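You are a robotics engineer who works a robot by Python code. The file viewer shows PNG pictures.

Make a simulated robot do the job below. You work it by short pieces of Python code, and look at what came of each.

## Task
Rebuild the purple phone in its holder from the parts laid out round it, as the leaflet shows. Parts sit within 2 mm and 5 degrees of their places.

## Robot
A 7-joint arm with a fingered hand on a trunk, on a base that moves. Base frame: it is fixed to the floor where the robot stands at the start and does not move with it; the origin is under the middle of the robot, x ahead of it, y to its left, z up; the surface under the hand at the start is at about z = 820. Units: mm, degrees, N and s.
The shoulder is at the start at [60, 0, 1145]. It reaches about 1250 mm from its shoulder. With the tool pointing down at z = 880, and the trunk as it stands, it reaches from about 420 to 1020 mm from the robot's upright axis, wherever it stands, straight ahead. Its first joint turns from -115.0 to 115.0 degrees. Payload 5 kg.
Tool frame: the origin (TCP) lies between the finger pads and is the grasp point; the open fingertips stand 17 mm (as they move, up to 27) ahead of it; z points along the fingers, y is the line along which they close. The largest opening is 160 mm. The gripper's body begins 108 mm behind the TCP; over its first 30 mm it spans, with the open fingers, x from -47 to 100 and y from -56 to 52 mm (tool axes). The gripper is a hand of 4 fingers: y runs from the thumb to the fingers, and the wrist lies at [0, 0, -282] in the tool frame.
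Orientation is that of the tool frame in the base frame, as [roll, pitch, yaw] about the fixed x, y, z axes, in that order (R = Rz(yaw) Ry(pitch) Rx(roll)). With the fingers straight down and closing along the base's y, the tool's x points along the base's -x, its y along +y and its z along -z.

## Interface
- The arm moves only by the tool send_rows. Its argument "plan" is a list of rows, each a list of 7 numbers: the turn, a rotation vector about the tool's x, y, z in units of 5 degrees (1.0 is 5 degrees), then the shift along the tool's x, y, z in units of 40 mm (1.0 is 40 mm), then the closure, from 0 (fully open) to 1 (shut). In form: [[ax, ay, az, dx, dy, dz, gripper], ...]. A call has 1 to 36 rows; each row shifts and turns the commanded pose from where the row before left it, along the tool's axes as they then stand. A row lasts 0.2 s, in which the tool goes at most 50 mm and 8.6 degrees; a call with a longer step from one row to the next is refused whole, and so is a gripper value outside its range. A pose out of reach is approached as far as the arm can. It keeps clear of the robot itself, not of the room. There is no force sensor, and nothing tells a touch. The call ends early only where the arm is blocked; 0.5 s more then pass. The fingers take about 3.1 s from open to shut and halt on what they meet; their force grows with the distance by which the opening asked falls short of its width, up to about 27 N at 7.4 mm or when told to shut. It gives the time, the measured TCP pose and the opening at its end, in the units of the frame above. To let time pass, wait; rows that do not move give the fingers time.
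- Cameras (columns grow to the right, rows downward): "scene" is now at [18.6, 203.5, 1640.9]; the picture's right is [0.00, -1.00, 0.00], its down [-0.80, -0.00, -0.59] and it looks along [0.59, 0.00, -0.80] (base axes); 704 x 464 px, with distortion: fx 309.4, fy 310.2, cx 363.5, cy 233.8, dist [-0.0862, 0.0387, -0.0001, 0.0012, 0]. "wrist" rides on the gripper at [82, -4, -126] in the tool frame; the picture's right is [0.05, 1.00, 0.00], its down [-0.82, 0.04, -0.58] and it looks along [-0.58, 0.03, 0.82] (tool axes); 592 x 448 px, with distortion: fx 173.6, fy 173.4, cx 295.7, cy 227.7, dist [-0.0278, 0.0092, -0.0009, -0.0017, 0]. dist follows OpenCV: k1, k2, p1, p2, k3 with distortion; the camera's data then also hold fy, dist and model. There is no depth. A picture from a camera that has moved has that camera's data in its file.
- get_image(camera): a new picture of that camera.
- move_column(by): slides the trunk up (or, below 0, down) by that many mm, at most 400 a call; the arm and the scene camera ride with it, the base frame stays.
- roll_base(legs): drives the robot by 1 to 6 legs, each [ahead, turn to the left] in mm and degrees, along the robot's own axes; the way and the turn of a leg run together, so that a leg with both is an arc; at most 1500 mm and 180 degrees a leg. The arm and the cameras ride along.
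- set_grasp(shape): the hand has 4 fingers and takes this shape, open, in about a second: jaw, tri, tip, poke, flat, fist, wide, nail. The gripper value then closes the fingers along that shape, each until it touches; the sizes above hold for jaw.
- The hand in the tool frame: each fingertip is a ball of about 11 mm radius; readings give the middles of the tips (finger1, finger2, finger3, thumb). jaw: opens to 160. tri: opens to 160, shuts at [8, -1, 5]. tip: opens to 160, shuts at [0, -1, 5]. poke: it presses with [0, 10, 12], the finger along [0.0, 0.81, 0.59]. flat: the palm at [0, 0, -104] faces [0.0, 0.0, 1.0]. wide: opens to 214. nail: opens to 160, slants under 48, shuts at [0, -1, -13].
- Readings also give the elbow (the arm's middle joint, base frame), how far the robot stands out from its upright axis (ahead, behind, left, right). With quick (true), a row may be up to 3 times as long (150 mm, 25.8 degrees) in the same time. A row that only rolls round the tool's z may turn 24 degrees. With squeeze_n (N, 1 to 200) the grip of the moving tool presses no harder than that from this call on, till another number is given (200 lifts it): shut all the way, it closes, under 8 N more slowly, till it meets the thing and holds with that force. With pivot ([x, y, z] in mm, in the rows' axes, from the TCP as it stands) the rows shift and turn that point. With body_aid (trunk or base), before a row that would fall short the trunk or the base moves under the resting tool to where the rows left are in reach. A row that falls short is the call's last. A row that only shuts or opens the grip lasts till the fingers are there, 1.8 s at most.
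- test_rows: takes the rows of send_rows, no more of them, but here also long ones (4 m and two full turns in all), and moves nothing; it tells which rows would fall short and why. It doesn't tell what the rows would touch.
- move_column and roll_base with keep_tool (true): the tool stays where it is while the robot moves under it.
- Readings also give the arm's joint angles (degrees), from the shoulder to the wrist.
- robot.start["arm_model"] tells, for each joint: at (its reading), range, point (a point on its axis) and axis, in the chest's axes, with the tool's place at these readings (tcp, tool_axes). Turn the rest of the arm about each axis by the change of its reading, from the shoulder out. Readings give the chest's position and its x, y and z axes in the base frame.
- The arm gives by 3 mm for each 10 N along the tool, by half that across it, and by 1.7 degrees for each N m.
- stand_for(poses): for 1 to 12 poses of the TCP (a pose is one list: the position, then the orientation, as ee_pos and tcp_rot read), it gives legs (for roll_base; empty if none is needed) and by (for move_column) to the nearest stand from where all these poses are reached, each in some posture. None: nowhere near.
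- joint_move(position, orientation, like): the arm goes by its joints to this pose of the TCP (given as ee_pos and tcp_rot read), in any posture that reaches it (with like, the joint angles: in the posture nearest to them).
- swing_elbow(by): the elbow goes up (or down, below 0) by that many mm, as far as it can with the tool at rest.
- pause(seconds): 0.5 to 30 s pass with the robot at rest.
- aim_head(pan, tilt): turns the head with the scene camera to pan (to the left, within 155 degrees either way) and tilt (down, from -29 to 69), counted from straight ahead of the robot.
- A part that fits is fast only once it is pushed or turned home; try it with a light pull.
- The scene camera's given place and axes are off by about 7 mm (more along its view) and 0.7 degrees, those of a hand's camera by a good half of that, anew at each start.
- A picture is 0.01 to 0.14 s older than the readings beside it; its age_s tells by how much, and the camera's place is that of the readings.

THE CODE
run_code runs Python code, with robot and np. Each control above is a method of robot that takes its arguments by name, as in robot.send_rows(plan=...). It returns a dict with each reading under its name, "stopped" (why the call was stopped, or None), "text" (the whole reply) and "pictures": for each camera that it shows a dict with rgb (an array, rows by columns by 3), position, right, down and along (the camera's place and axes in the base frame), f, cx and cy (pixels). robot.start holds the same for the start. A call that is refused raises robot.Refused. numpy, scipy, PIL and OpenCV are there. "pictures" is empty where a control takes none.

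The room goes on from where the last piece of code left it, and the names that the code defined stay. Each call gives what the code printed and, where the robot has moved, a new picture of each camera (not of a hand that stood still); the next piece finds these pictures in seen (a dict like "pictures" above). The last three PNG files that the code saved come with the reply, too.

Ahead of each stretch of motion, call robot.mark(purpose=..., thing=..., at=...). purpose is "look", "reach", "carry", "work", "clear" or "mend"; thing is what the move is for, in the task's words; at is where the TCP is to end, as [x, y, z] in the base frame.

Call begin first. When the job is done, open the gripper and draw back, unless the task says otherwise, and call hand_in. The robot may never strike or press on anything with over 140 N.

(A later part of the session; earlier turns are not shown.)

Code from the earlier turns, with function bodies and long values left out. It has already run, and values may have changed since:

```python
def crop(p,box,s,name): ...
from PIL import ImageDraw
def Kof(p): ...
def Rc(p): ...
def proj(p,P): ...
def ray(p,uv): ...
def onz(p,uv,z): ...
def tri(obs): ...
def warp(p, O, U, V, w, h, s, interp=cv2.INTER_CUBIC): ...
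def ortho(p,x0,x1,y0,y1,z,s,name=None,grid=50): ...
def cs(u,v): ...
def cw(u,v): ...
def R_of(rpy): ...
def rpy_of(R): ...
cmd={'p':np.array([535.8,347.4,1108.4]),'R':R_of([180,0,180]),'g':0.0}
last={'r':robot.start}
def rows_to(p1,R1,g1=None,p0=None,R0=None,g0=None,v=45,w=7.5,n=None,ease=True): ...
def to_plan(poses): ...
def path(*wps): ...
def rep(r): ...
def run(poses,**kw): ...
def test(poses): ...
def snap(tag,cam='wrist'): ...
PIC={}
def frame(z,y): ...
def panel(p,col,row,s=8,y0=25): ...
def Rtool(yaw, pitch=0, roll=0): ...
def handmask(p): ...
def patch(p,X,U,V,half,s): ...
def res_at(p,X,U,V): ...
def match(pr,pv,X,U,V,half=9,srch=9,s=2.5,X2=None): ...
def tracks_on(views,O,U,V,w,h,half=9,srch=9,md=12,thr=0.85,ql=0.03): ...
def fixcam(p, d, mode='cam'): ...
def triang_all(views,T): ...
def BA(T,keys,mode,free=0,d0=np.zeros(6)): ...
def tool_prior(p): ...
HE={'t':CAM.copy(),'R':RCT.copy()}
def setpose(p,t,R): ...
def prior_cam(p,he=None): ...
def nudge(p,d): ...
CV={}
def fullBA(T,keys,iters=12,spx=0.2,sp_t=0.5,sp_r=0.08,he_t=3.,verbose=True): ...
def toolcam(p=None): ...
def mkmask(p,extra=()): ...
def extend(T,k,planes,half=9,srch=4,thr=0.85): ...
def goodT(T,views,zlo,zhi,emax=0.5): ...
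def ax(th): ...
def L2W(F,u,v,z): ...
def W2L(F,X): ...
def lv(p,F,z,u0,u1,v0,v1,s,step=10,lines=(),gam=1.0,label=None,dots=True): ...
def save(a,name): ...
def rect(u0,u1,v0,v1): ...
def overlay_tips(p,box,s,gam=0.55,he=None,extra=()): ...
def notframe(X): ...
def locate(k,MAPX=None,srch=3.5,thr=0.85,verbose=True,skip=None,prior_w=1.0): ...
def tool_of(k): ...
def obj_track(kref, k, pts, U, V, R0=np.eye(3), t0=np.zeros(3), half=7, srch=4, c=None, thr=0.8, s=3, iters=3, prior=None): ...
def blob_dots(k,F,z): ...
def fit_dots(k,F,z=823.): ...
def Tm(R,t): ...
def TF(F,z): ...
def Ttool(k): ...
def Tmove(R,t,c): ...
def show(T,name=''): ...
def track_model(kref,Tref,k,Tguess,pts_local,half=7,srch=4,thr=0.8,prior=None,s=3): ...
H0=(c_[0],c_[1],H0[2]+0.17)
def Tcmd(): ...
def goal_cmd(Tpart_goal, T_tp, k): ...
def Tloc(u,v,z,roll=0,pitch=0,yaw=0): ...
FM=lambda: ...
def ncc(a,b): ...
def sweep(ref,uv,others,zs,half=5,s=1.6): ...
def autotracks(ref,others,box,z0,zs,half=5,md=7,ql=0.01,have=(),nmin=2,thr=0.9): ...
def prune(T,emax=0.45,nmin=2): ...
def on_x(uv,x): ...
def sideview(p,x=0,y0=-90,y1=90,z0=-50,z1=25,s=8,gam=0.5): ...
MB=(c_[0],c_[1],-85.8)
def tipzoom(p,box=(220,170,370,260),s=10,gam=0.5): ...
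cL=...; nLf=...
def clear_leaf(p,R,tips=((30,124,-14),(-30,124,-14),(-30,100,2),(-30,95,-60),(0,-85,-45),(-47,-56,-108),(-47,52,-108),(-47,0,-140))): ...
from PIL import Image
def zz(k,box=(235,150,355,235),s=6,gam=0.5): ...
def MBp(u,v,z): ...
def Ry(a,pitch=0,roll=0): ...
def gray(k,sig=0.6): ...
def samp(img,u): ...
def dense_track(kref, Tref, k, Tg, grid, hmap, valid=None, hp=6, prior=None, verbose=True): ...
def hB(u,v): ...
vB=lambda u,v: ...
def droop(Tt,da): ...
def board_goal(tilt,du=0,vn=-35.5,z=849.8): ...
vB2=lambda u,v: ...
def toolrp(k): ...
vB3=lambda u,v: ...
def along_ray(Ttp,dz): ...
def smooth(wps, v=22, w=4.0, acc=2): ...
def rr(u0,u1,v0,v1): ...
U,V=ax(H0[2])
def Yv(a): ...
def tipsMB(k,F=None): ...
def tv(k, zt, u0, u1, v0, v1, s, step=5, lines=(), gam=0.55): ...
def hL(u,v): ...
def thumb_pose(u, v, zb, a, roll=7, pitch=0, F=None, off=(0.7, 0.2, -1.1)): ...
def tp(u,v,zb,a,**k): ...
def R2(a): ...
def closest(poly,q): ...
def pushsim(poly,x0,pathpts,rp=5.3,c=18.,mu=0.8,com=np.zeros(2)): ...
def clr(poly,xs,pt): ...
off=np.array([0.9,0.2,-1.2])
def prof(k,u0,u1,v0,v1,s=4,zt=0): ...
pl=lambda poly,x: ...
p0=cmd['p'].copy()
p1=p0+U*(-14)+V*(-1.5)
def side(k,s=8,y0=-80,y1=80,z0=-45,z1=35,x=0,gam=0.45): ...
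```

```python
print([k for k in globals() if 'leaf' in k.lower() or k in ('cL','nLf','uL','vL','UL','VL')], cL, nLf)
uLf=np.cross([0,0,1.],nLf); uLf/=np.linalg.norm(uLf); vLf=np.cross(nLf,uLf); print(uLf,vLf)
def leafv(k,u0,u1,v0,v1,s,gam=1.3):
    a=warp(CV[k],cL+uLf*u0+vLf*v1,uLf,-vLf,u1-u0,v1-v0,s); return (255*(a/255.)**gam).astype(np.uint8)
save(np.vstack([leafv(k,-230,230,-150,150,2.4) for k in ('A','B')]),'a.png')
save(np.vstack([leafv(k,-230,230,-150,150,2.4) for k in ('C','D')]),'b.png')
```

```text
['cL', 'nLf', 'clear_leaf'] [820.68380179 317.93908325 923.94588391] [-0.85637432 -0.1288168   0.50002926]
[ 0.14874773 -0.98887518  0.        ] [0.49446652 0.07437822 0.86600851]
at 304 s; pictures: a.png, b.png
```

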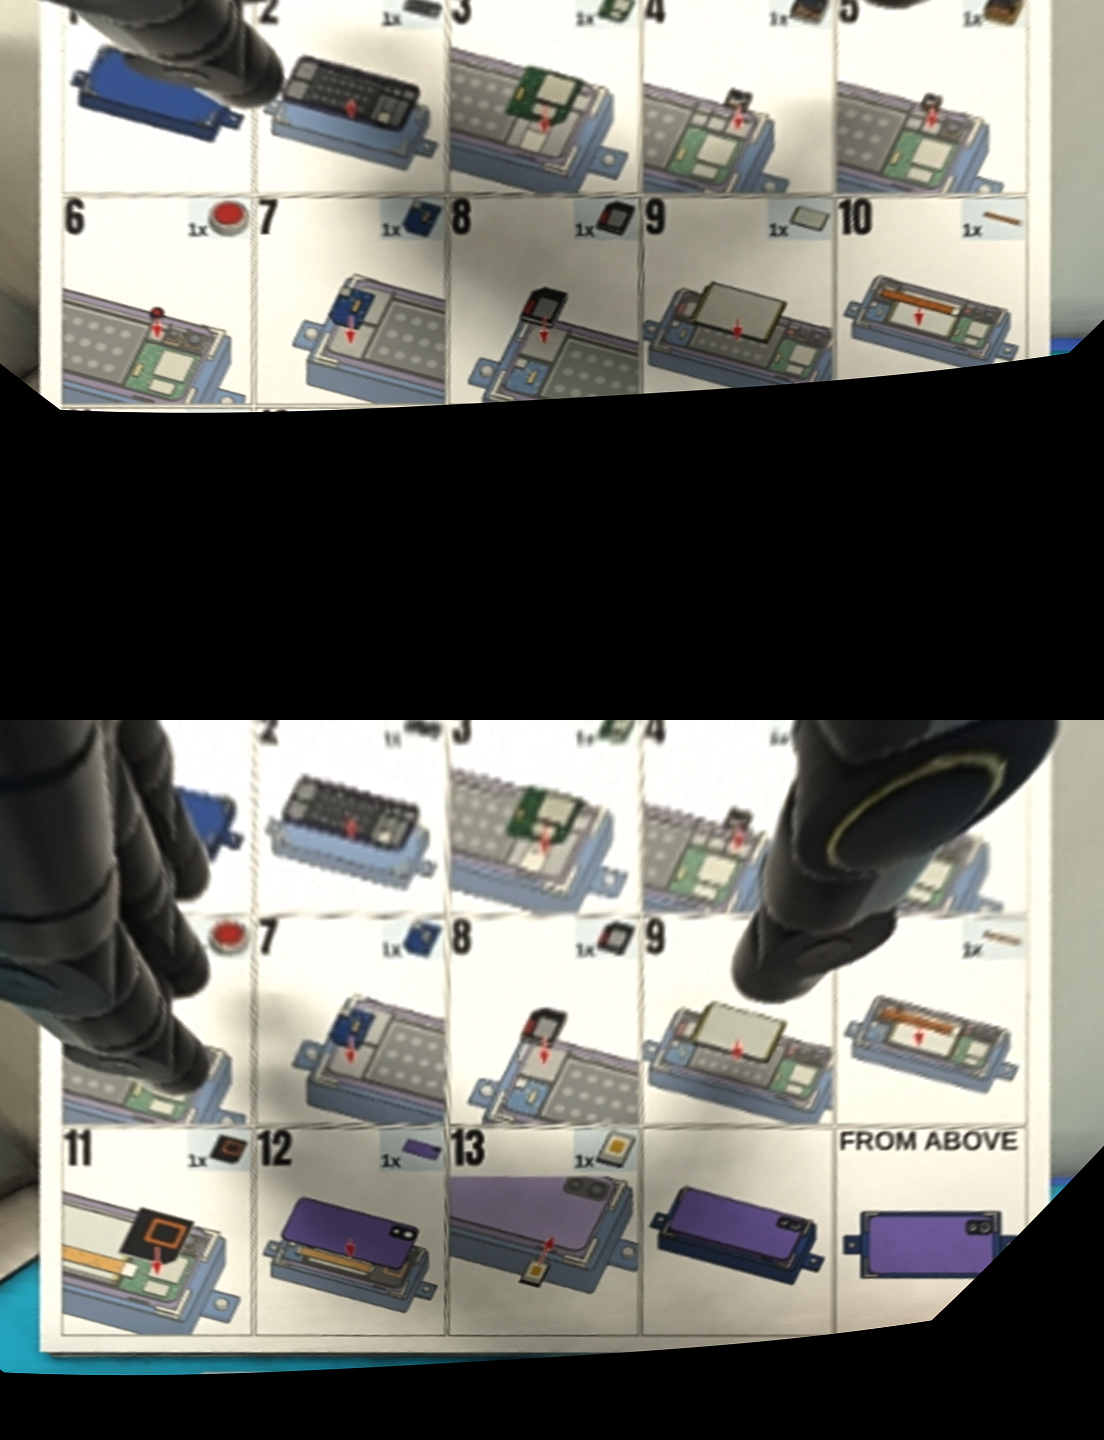

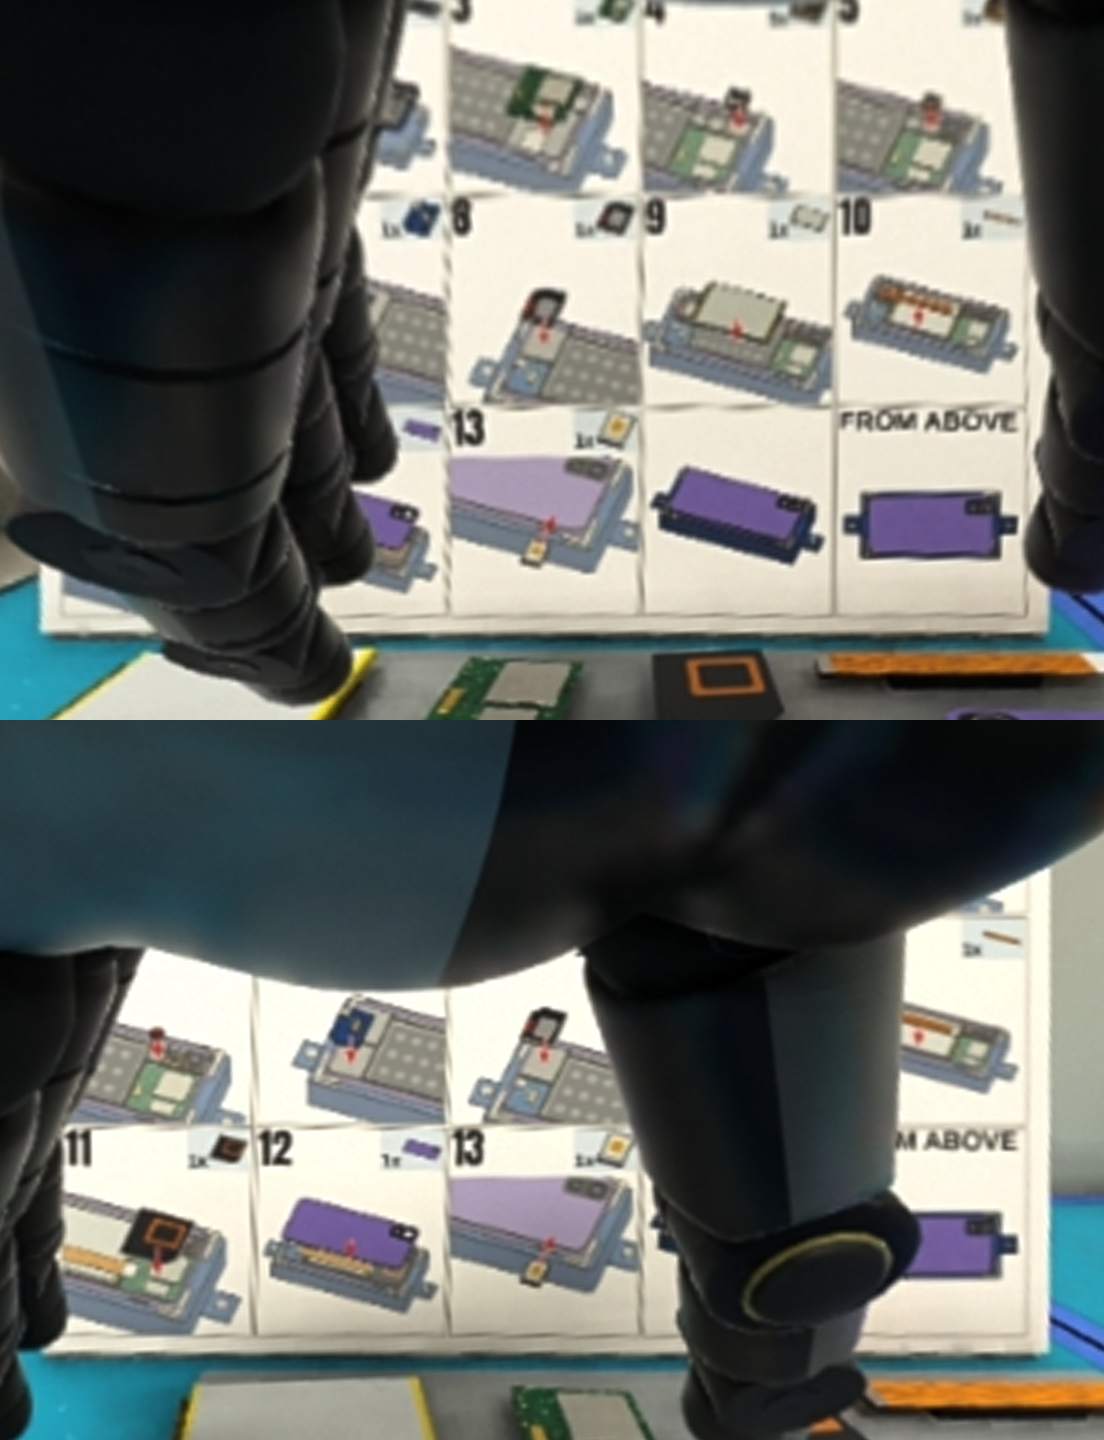

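```python
Rb=Ry(7.8,0,0.5); pb=MBp(-98.3,-14.3,839.4)+np.array([0.8,0,-1.2])
print(clear_leaf(pb,Rb,tips=((-41,60,10),(-41,91,10),(-47,-56,-108),(-47,52,-108),(-50,90,-60),(-47,0,-140))))
robot.mark(purpose='reach',thing='battery',at=[float(x) for x in pb])
p0=cmd['p'].copy(); g=cmd['g']
run(smooth([(p0+[0,0,14],cmd['R'],g),(p0+[15,3,30],cmd['R'],g),(pb+[-20,-3,42],Rb,g),(pb+[-4,0,36],Rb,g)],v=22,w=3))
r=robot.set_grasp(shape='jaw'); last['r']=r; cmd['g']=0
run(smooth([(pb+[-1,0,28],Rb,0.3),(pb+[0,0,18],Rb,0.385)],v=6))
snap('X1'); mkmask(PIC['X1']); locate('X1'); toolrp('X1')
print(PIC['X1']['fingertips'], tipsMB('X1'))
zt=tool_of('X1')[0][2]-834.3
save(tv('X1',zt,-70,70,-45,45,8,gam=0.8),'b.png')
```

```text
[21.4, 23.2, 68.7, 74.8, 50.3, 87.8]
t 306.1 pos [684.3, 402.9, 875.8] rot [179.7, -0.1, -168.2] err [-1.2 -0.5  1.6] [-0.2  0.1 -0.2] open 24.3 stopped None
t 310.3 pos [690.3, 403.5, 857.6] rot [179.7, -0.1, -168.1] err [0.8 0.1 1.4] [-0.2  0.1 -0.1] open 98.3 stopped None
X1 n 51 med 0.14 corr [-0.02  0.08 -0.01 -0.18  0.94  0.17] sd [0.11 0.11 0.07] tcp [689.17 404.15 858.04] vs cmd [-0.29  0.78  1.84] [-0.14  0.14 -0.11]
X1 true tcp [689.17 404.15 858.04] y-axis slope 0.39 x-axis slope 0.16
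[[30.4, 59.9, 5.7], [0.5, 59.0, 6.2], [-30.4, 58.6, 5.8], [-0.3, -62.0, 4.3]] [array([-154.4,  -51.9,  852.8]), array([-157.5,  -22.1,  852.2]), array([-161.2,    8.5,  852.5]), array([-37.7,  -5.1, 853.3])]
at 310 s; pictures: scene, wrist, b.png
```

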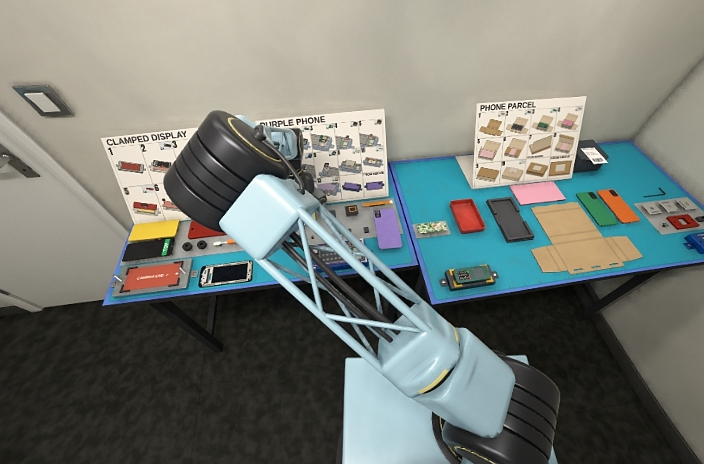

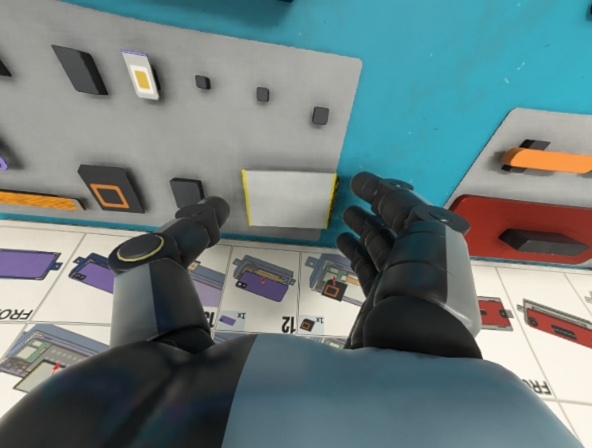

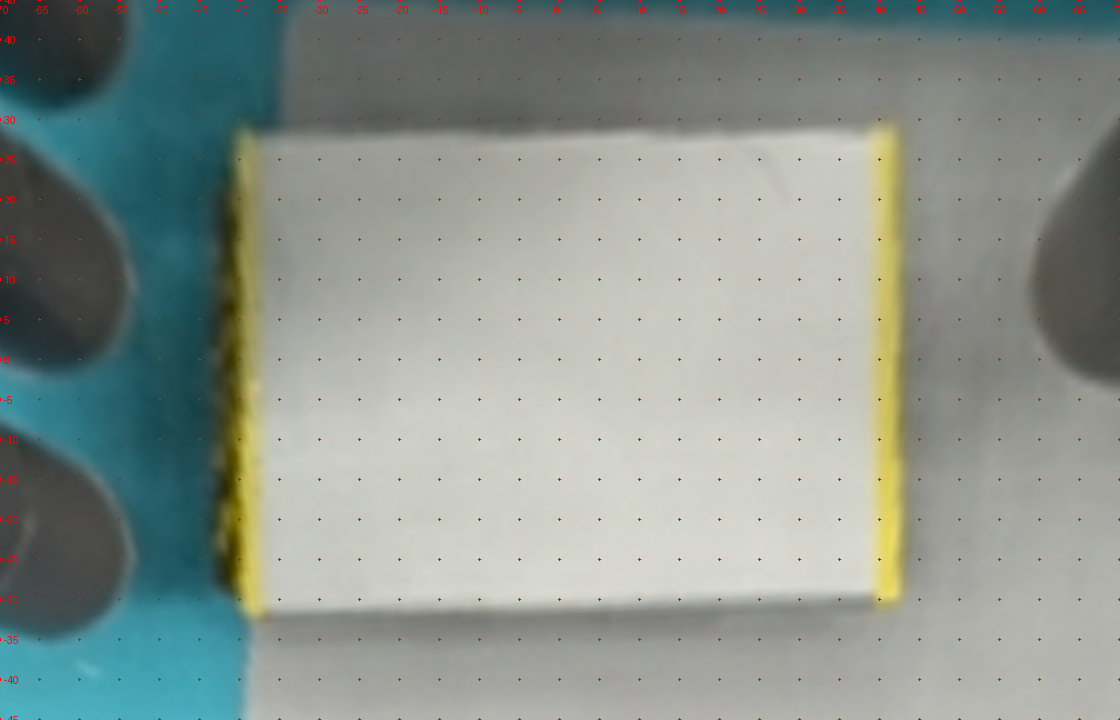

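```python
Rb=Ry(8.8,0,0.5); R=cmd['R']; pb2=pb+R[:,0]*1.0+R[:,1]*0.3; pb2[2]=837.7
run(path(dict(p=pb2+[0,0,4],R=Rb,v=6),dict(p=pb2,v=2),dict(n=1)))
snap('X2'); mkmask(PIC['X2']); locate('X2'); toolrp('X2'); print(tipsMB('X2'))
r=run([(cmd['p'],cmd['R'],1.0)],squeeze_n=12)
snap('X3'); mkmask(PIC['X3']); locate('X3'); toolrp('X3')
print(PIC['X3']['fingertips'], tipsMB('X3'))
save(np.vstack([tv(k,tool_of(k)[0][2]-834.3,-70,70,-42,42,7,gam=0.7) for k in ('X2','X3')]),'b.png')
```

```text
t 311.8 pos [688.7, 404.0, 839.0] rot [179.6, -0.1, -167.2] err [0.3 0.5 1.3] [-0.1  0.1 -0.2] open 97.4 stopped None
X2 n 40 med 0.18 corr [-0.1   0.09  0.02  0.56  0.73  0.55] sd [0.12 0.11 0.07] tcp [688.33 404.38 839.86] vs cmd [-0.09  0.92  2.16] [-0.23  0.23 -0.15]
X2 true tcp [688.33 404.38 839.86] y-axis slope 0.33 x-axis slope 0.27
[array([-154. ,  -53.6,  834.6]), array([-157.6,  -24. ,  834. ]), array([-162.9,    7. ,  834.7]), array([-38.1,  -5. , 835.2])]
t 313.1 pos [688.6, 403.8, 839.1] rot [179.6, -0.1, -167.2] err [0.2 0.3 1.4] [-0.1  0.1 -0.2] open 82.2 stopped None
X3 n 42 med 0.18 corr [-0.08  0.04  0.04  0.38  0.64  0.56] sd [0.12 0.12 0.08] tcp [688.17 404.16 840.01] vs cmd [-0.24  0.7   2.31] [-0.21  0.17 -0.13]
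X3 true tcp [688.17 404.16 840.01] y-axis slope 0.33 x-axis slope 0.21
[[29.4, 49.8, 6.2], [0.5, 50.3, 5.9], [-29.5, 49.1, 5.9], [-0.8, -57.0, 4.3]] [array([-144. ,  -51.3,  834.2]), array([-148.8,  -22.8,  834.4]), array([-152.1,    7. ,  834.3]), array([-42.9,  -5.4, 835.4])]
at 313 s; pictures: scene, wrist, b.png
```

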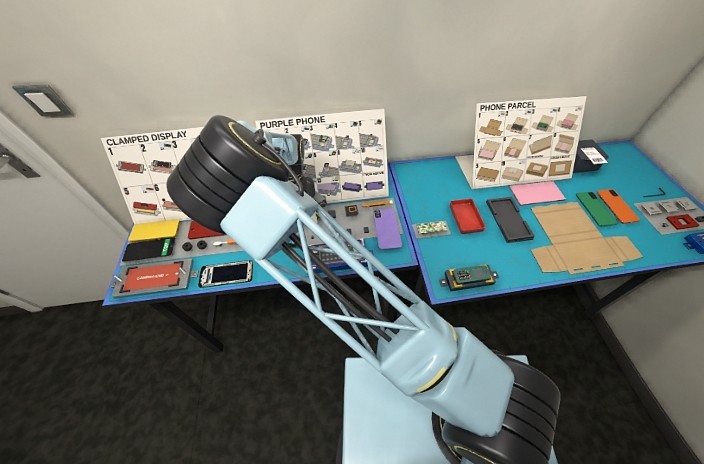

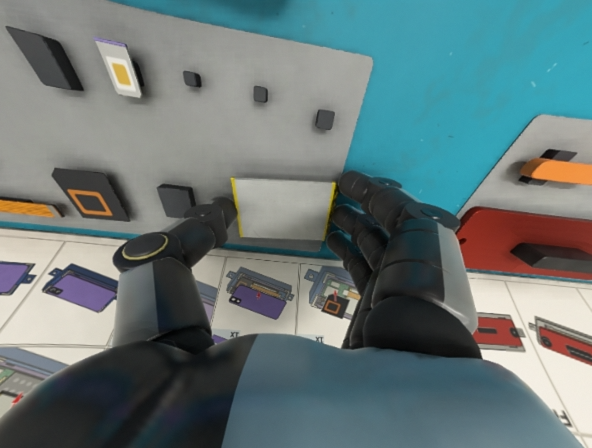

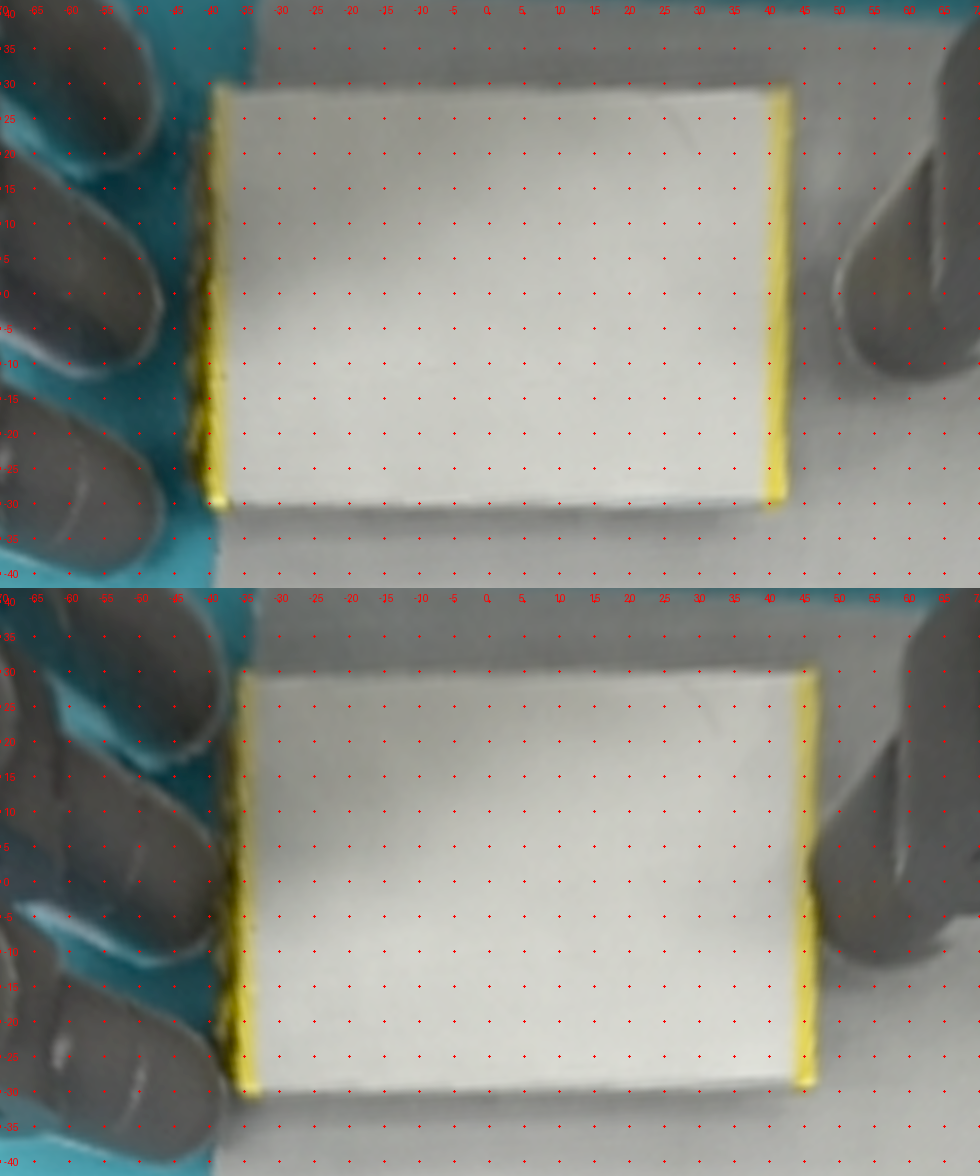

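```python
robot.mark(purpose='carry',thing='battery',at=[float(x) for x in L2W(H0,-13.6,0,870)])
p0=cmd['p'].copy()
r=run(path(dict(p=p0+[0,0,4],v=2),dict(p=p0+[-2,0,24],v=7),dict(p=p0+[-3,0,28],v=4)),squeeze_n=12)
snap('X4'); mkmask(PIC['X4'],extra=[[(-35,-50,5),(35,-50,5),(35,42,5),(-35,42,5)]]); locate('X4'); toolrp('X4')
print(PIC['X4']['fingertips'])
save(np.vstack([tv(k,5.7,-70,70,-42,42,7,gam=0.7) for k in ('X3','X4')]),'b.png')
```

```text
t 315.1 pos [685.5, 405.0, 866.4] rot [179.6, -0.1, -167.2] err [0.1 1.5 0.7] [-0.1  0.1 -0.2] open 80.6 stopped None
X4 n 50 med 0.15 corr [-0.05 -0.    0.1   0.04 -0.12  0.26] sd [0.13 0.12 0.09] tcp [685.3  404.2  867.09] vs cmd [-0.12  0.74  1.39] [-0.17  0.12 -0.12]
X4 true tcp [685.3  404.2  867.09] y-axis slope 0.36 x-axis slope 0.15
[[30.9, 48.3, 6.3], [-0.1, 49.2, 5.9], [-29.5, 49.1, 5.9], [0.4, -55.3, 3.7]]
at 315 s; pictures: scene, wrist, b.png
```

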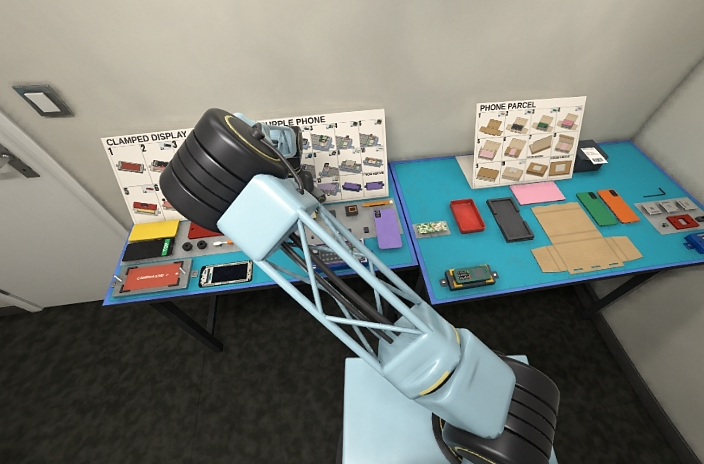

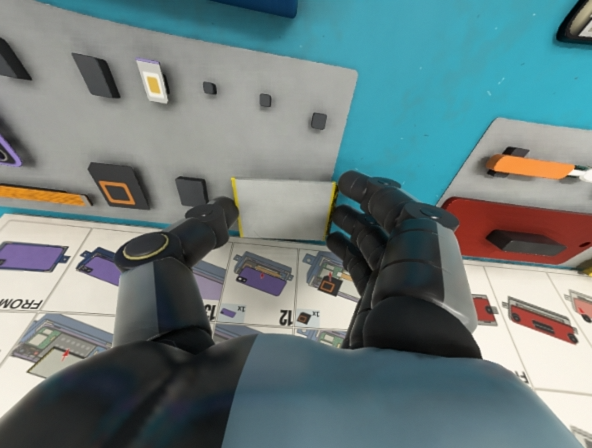

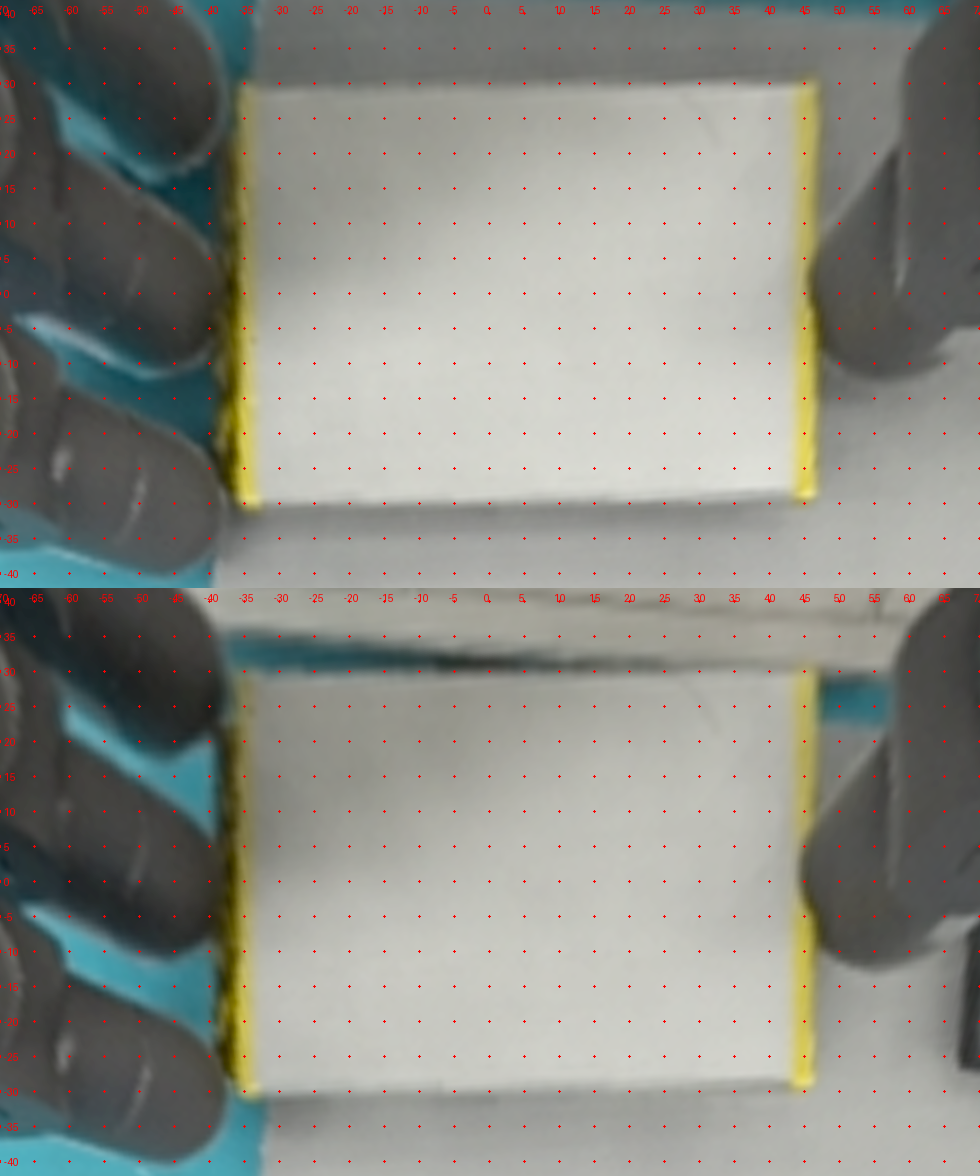

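```python
Rh=Rtool(8.0,0,0.5)
pt=L2W(H0,-13.2,0.0,874)+off
p0=cmd['p'].copy()
wps=[(p0+[-16,-8,22],Ry(8.3,0,0.5),1.0),((p0+pt)/2*[1,1,0]+[0,0,896],Ry(6,0,0.5),1.0),(pt+[8,6,12],Rh,1.0),(pt,Rh,1.0)]
r=run(smooth(wps,v=20,w=2.5,acc=3),squeeze_n=12)
exb=[[(-35,-50,5),(35,-50,5),(35,42,5),(-35,42,5)]]
snap('X5'); mkmask(PIC['X5'],extra=exb); locate('X5'); toolrp('X5')
print(PIC['X5']['fingertips'], W2L(H0,tool_of('X5')[0]))
zt=tool_of('X5')[0][2]
bay=rr(-53.5,34.3,-31,31)
save(np.vstack([lv('X5',H0,z,-90,90,-50,50,6.5,10,lines=[bay,rr(-80.3,80.3,-36.3,36.3)],gam=0.7) for z in (852.5,zt-5.7)]),'a.png')
```

```text
t 318.4 pos [531.4, 291.7, 873.8] rot [179.6, -0.1, -172.1] err [-1.5  0.3  1. ] [-0.1  0.1 -0.1] open 80.6 stopped None
X5 n 33 med 0.46 corr [ 0.04  0.03  0.04  0.84  0.17 -0.3 ] sd [0.24 0.22 0.22] tcp [532.77 292.52 874.42] vs cmd [-0.15  1.08  1.62] [-0.07  0.12 -0.07]
X5 true tcp [532.77 292.52 874.42] y-axis slope 0.45 x-axis slope 0.13
[[30.9, 48.3, 6.3], [-0.1, 49.2, 5.9], [-29.5, 49.1, 5.9], [0.4, -55.3, 3.7]] [-14.35806572   0.92900284 874.41712835]
at 318 s; pictures: scene, wrist, a.png
```

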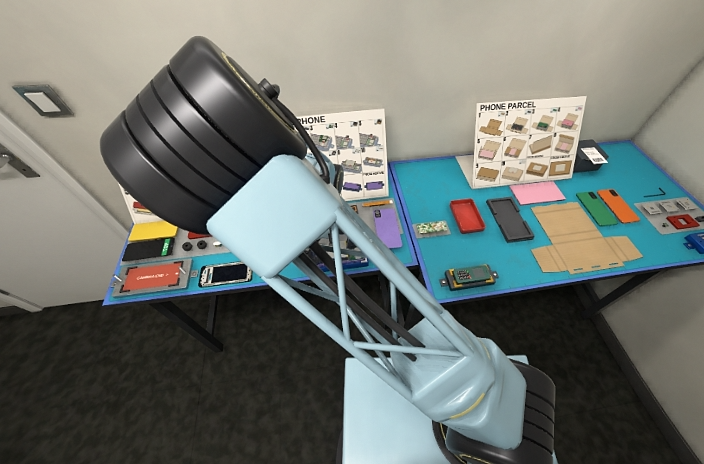

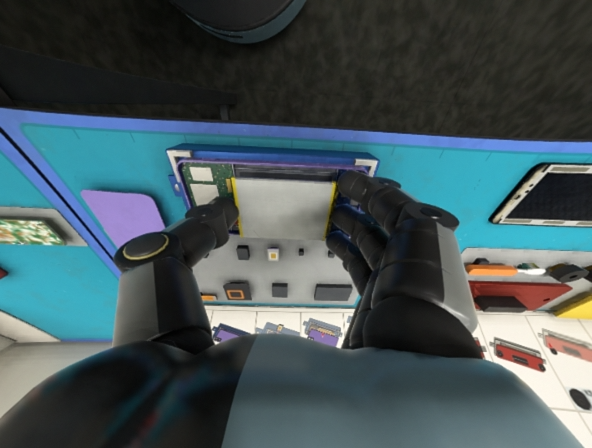

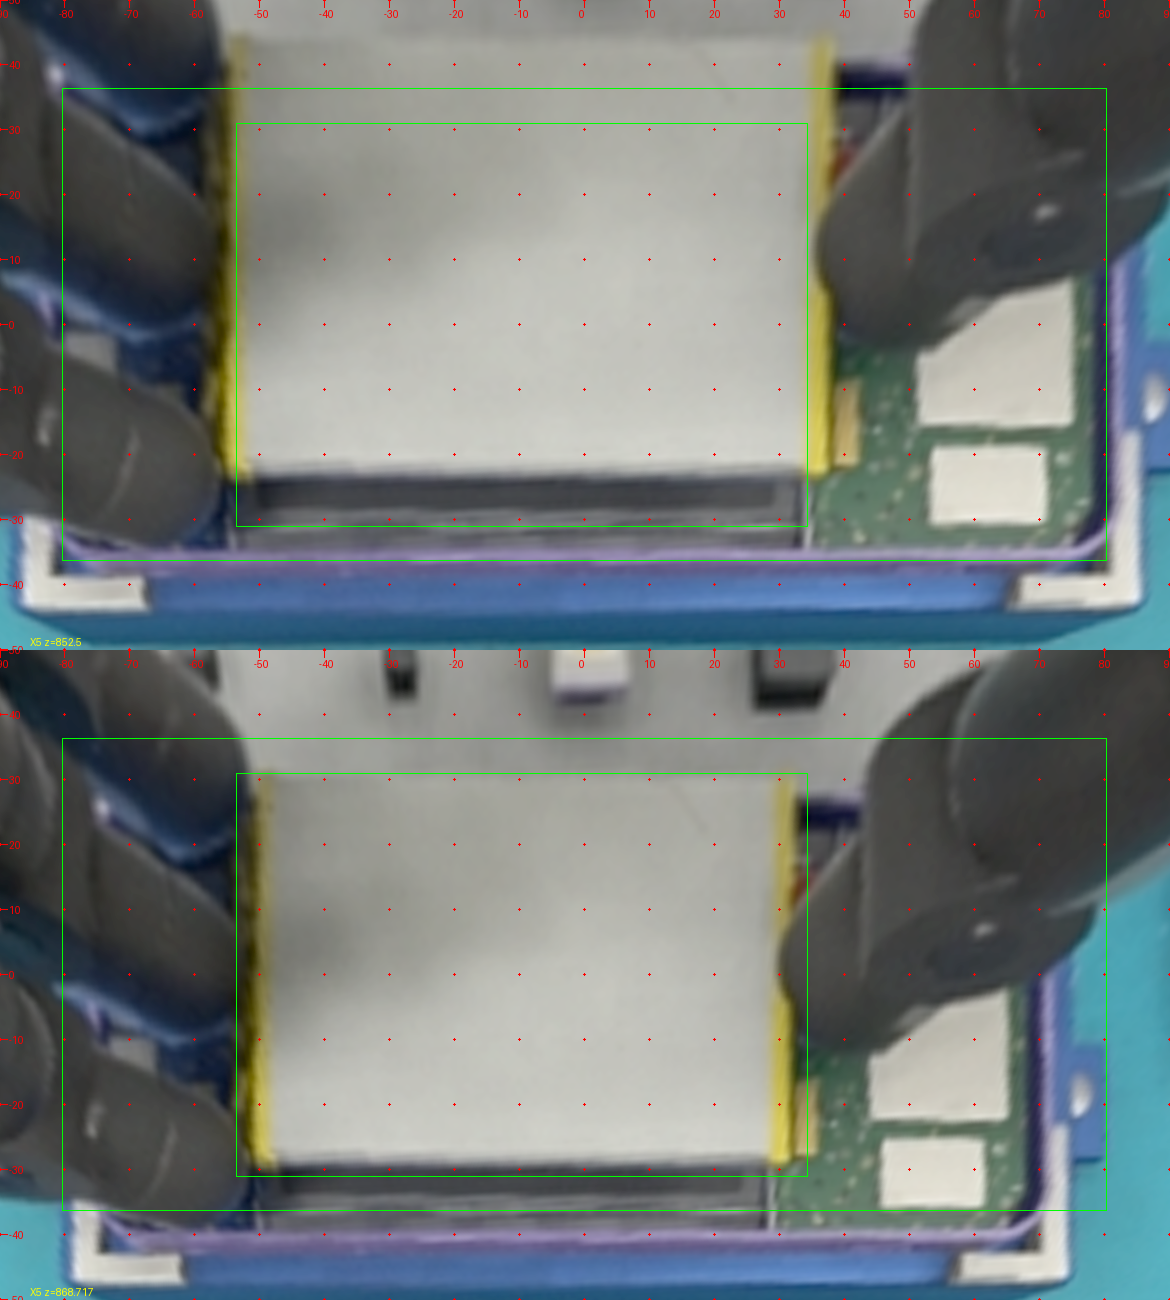

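```python
p1=cmd['p']+U*0.8+[0,0,-4.5]
r=run(path(dict(p=p1,v=1.5),dict(n=3)),squeeze_n=3)
snap('X6'); mkmask(PIC['X6'],extra=exb); locate('X6'); toolrp('X6')
print(PIC['X6']['fingertips'], W2L(H0,tool_of('X6')[0]))
zt=tool_of('X6')[0][2]
save(np.vstack([lv('X6',H0,z,-90,90,-50,50,6.5,10,lines=[bay,rr(-80.3,80.3,-36.3,36.3)],gam=0.7) for z in (851.5,zt-5.7)]),'a.png')
save(np.vstack([tv(k,5.7,-70,70,-42,42,7,gam=0.7) for k in ('X5','X6')]),'b.png')
```

```text
t 320.3 pos [532.5, 291.6, 872.2] rot [179.0, 0.3, -171.9] err [-0.5  1.   3.9] [ 0.5 -0.2  0.1] open 82.6 stopped None
X6 n 32 med 0.43 corr [ 0.04  0.05 -0.01  0.41  0.18 -0.37] sd [0.22 0.22 0.22] tcp [532.95 292.06 872.42] vs cmd [-0.09  1.41  4.12] [ 0.6  -0.23  0.03]
X6 true tcp [532.95 292.06 872.42] y-axis slope 1.06 x-axis slope -0.31
[[30.0, 50.2, 7.1], [0.0, 50.0, 6.5], [-29.5, 49.1, 5.9], [0.0, -56.1, 3.3]] [-13.87729255   1.03525192 872.41600856]
at 320 s; pictures: scene, wrist, a.png, b.png
```

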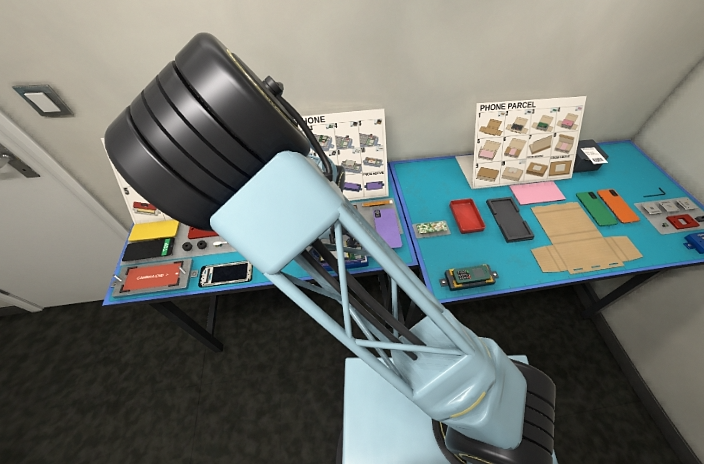

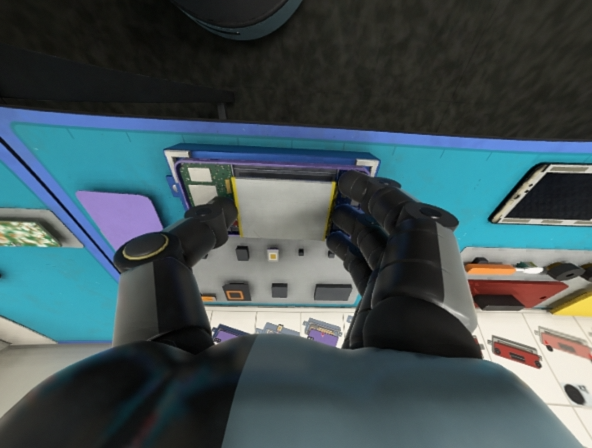

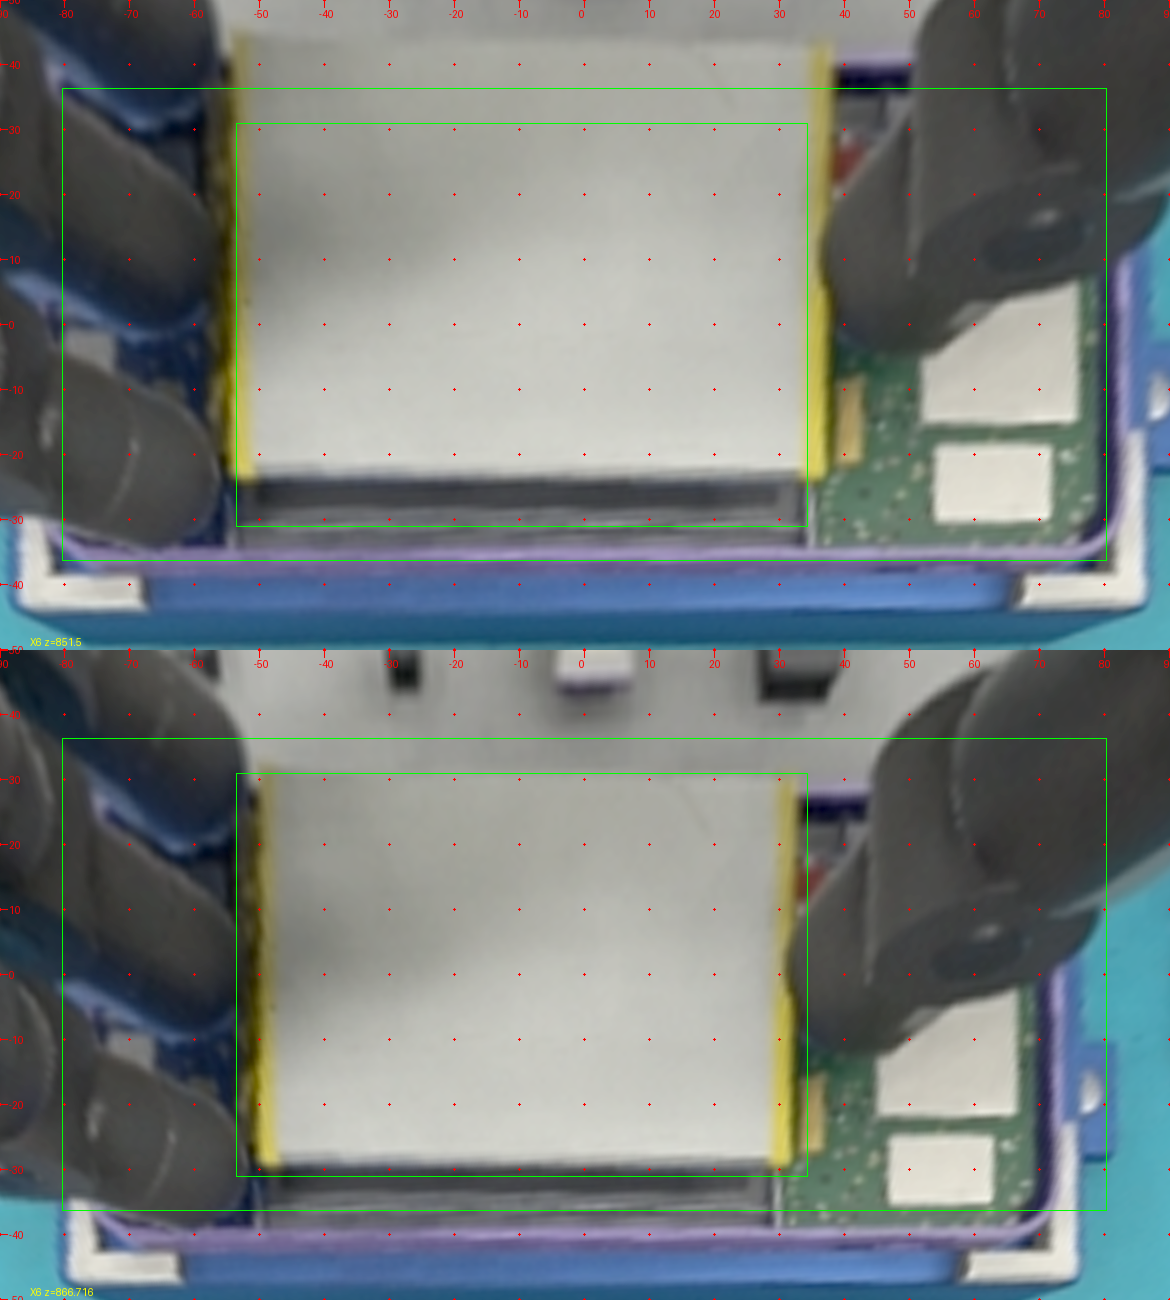

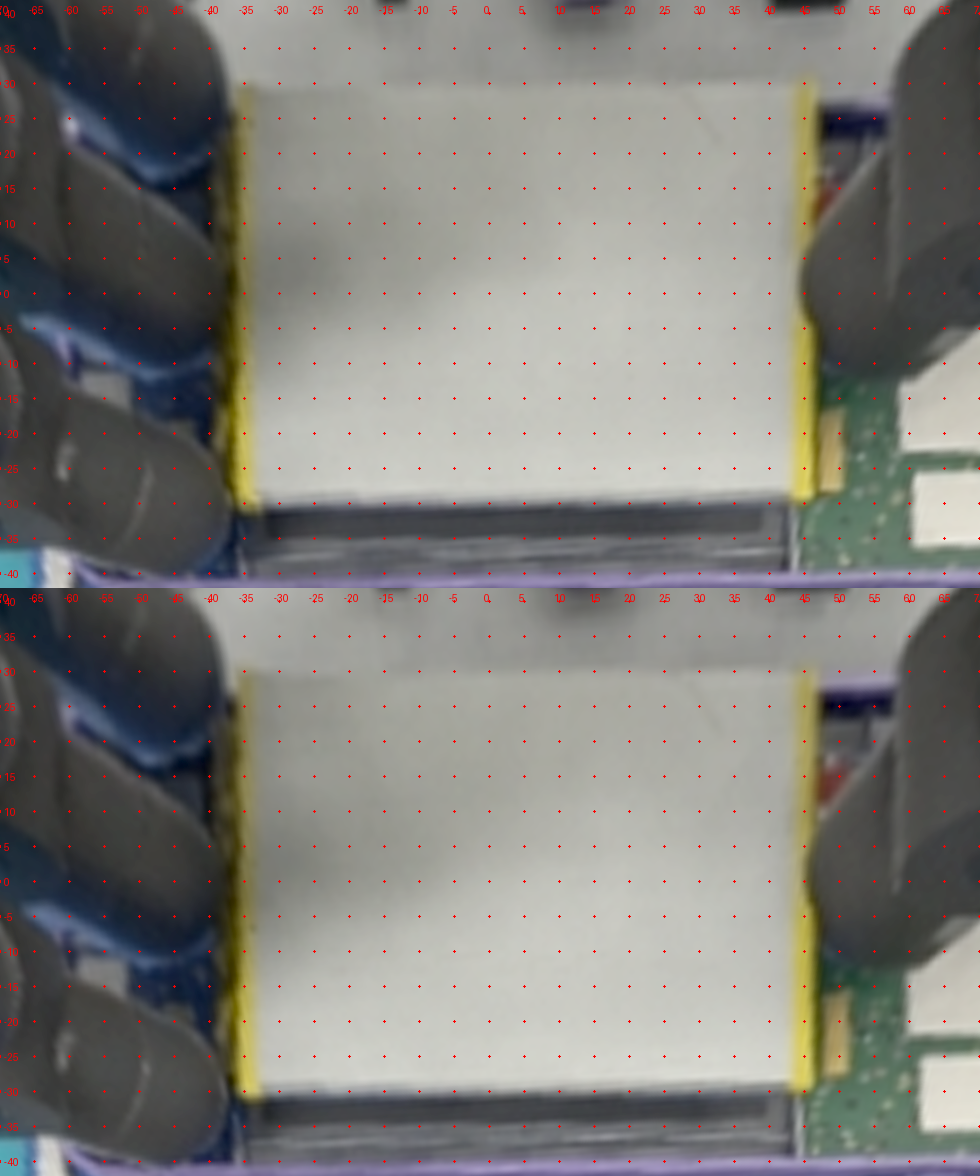

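```python
p1=cmd['p']+[0,0,3.0]
r=run(path(dict(p=p1,v=1.5),dict(n=1)),squeeze_n=3)
snap('X7'); mkmask(PIC['X7'],extra=exb); locate('X7'); toolrp('X7')
print(PIC['X7']['fingertips'], W2L(H0,tool_of('X7')[0]))
zt=tool_of('X7')[0][2]
save(np.vstack([lv('X7',H0,z,-70,50,-45,40,8,5,lines=[bay],gam=0.6) for z in (851.5,zt-5.7)]),'a.png')
```

```text
t 321.0 pos [532.2, 291.3, 873.5] rot [179.2, 0.0, -172.0] err [-0.8  0.7  2.2] [ 0.3  0.  -0. ] open 82.7 stopped None
X7 n 33 med 0.51 corr [-0.01 -0.02 -0.    0.93  0.67 -0.14] sd [0.22 0.21 0.21] tcp [533.05 291.96 873.17] vs cmd [0.01 1.31 1.87] [ 0.26 -0.02 -0.  ]
X7 true tcp [533.05 291.96 873.17] y-axis slope 0.76 x-axis slope -0.05
[[30.0, 50.2, 7.1], [0.0, 50.0, 6.5], [-29.5, 49.1, 5.9], [0.0, -56.1, 3.3]] [-13.7615346    1.11727866 873.16929758]
at 321 s; pictures: scene, wrist, a.png
```

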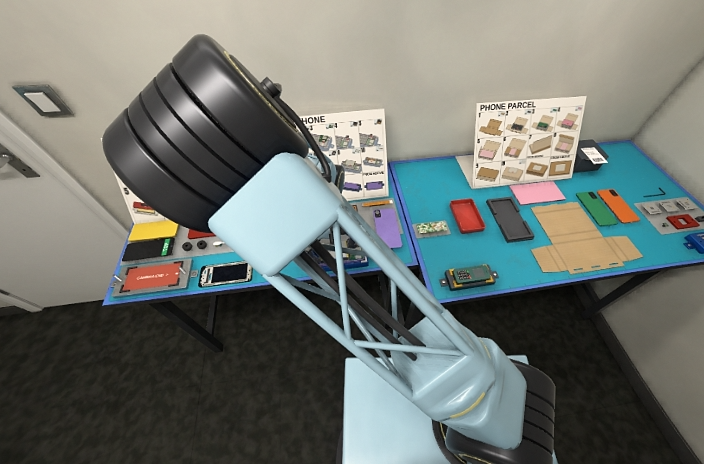

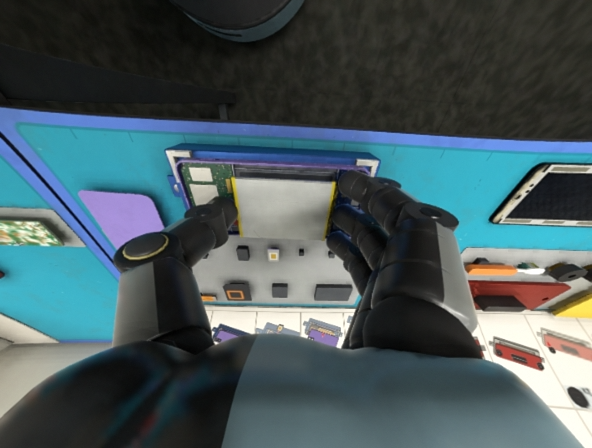

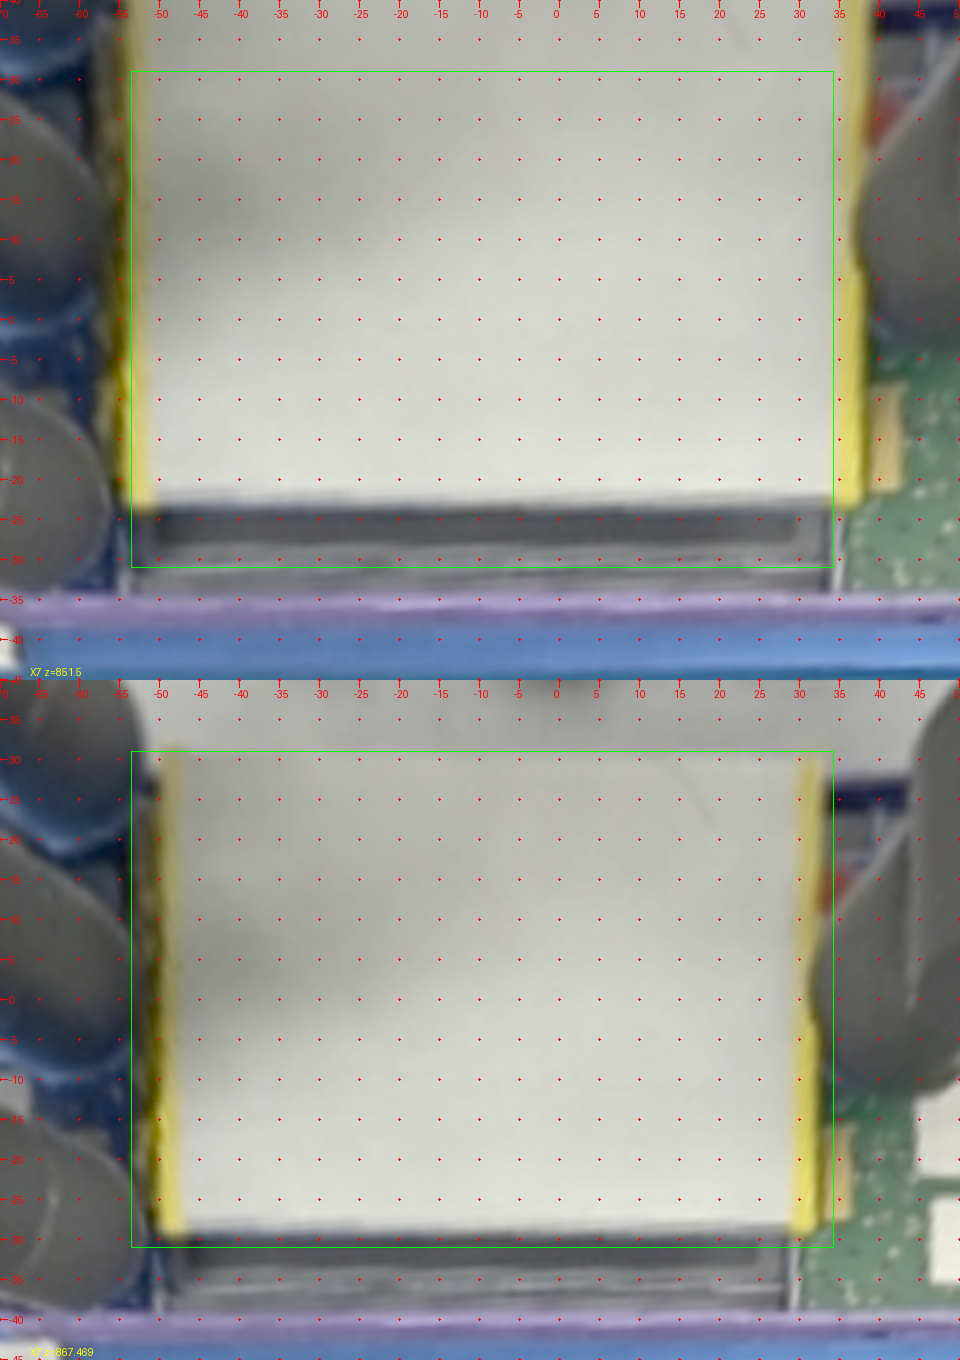

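```python
robot.mark(purpose='clear',thing='battery',at=[float(x) for x in cmd['p']])
r=run([(cmd['p'],cmd['R'],0.42),(cmd['p'],cmd['R'],0.42)],squeeze_n=30)
snap('X8'); mkmask(PIC['X8']); locate('X8'); toolrp('X8')
print(PIC['X8']['fingertips'], W2L(H0,tool_of('X8')[0]))
save(lv('X8',H0,852.6,-90,90,-50,50,7,10,lines=[bay],gam=0.7),'a.png')
```

```text
t 322.4 pos [532.3, 291.0, 873.4] rot [179.5, 0.0, -172.1] err [-0.7  0.4  2.1] [ 0.   0.  -0.1] open 90.6 stopped None
X8 n 35 med 0.44 corr [ 0.05  0.03  0.06  1.06  0.05 -1.01] sd [0.22 0.2  0.22] tcp [533.13 291.4  872.86] vs cmd [0.09 0.75 1.56] [ 0.07  0.08 -0.05]
X8 true tcp [533.13 291.4  872.86] y-axis slope 0.59 x-axis slope 0.07
[[30.0, 53.7, 6.3], [-0.4, 53.4, 7.2], [-29.4, 55.7, 6.6], [0.1, -59.1, 3.9]] [-13.19961457   1.11426721 872.86488842]
at 322 s; pictures: scene, wrist, a.png
```

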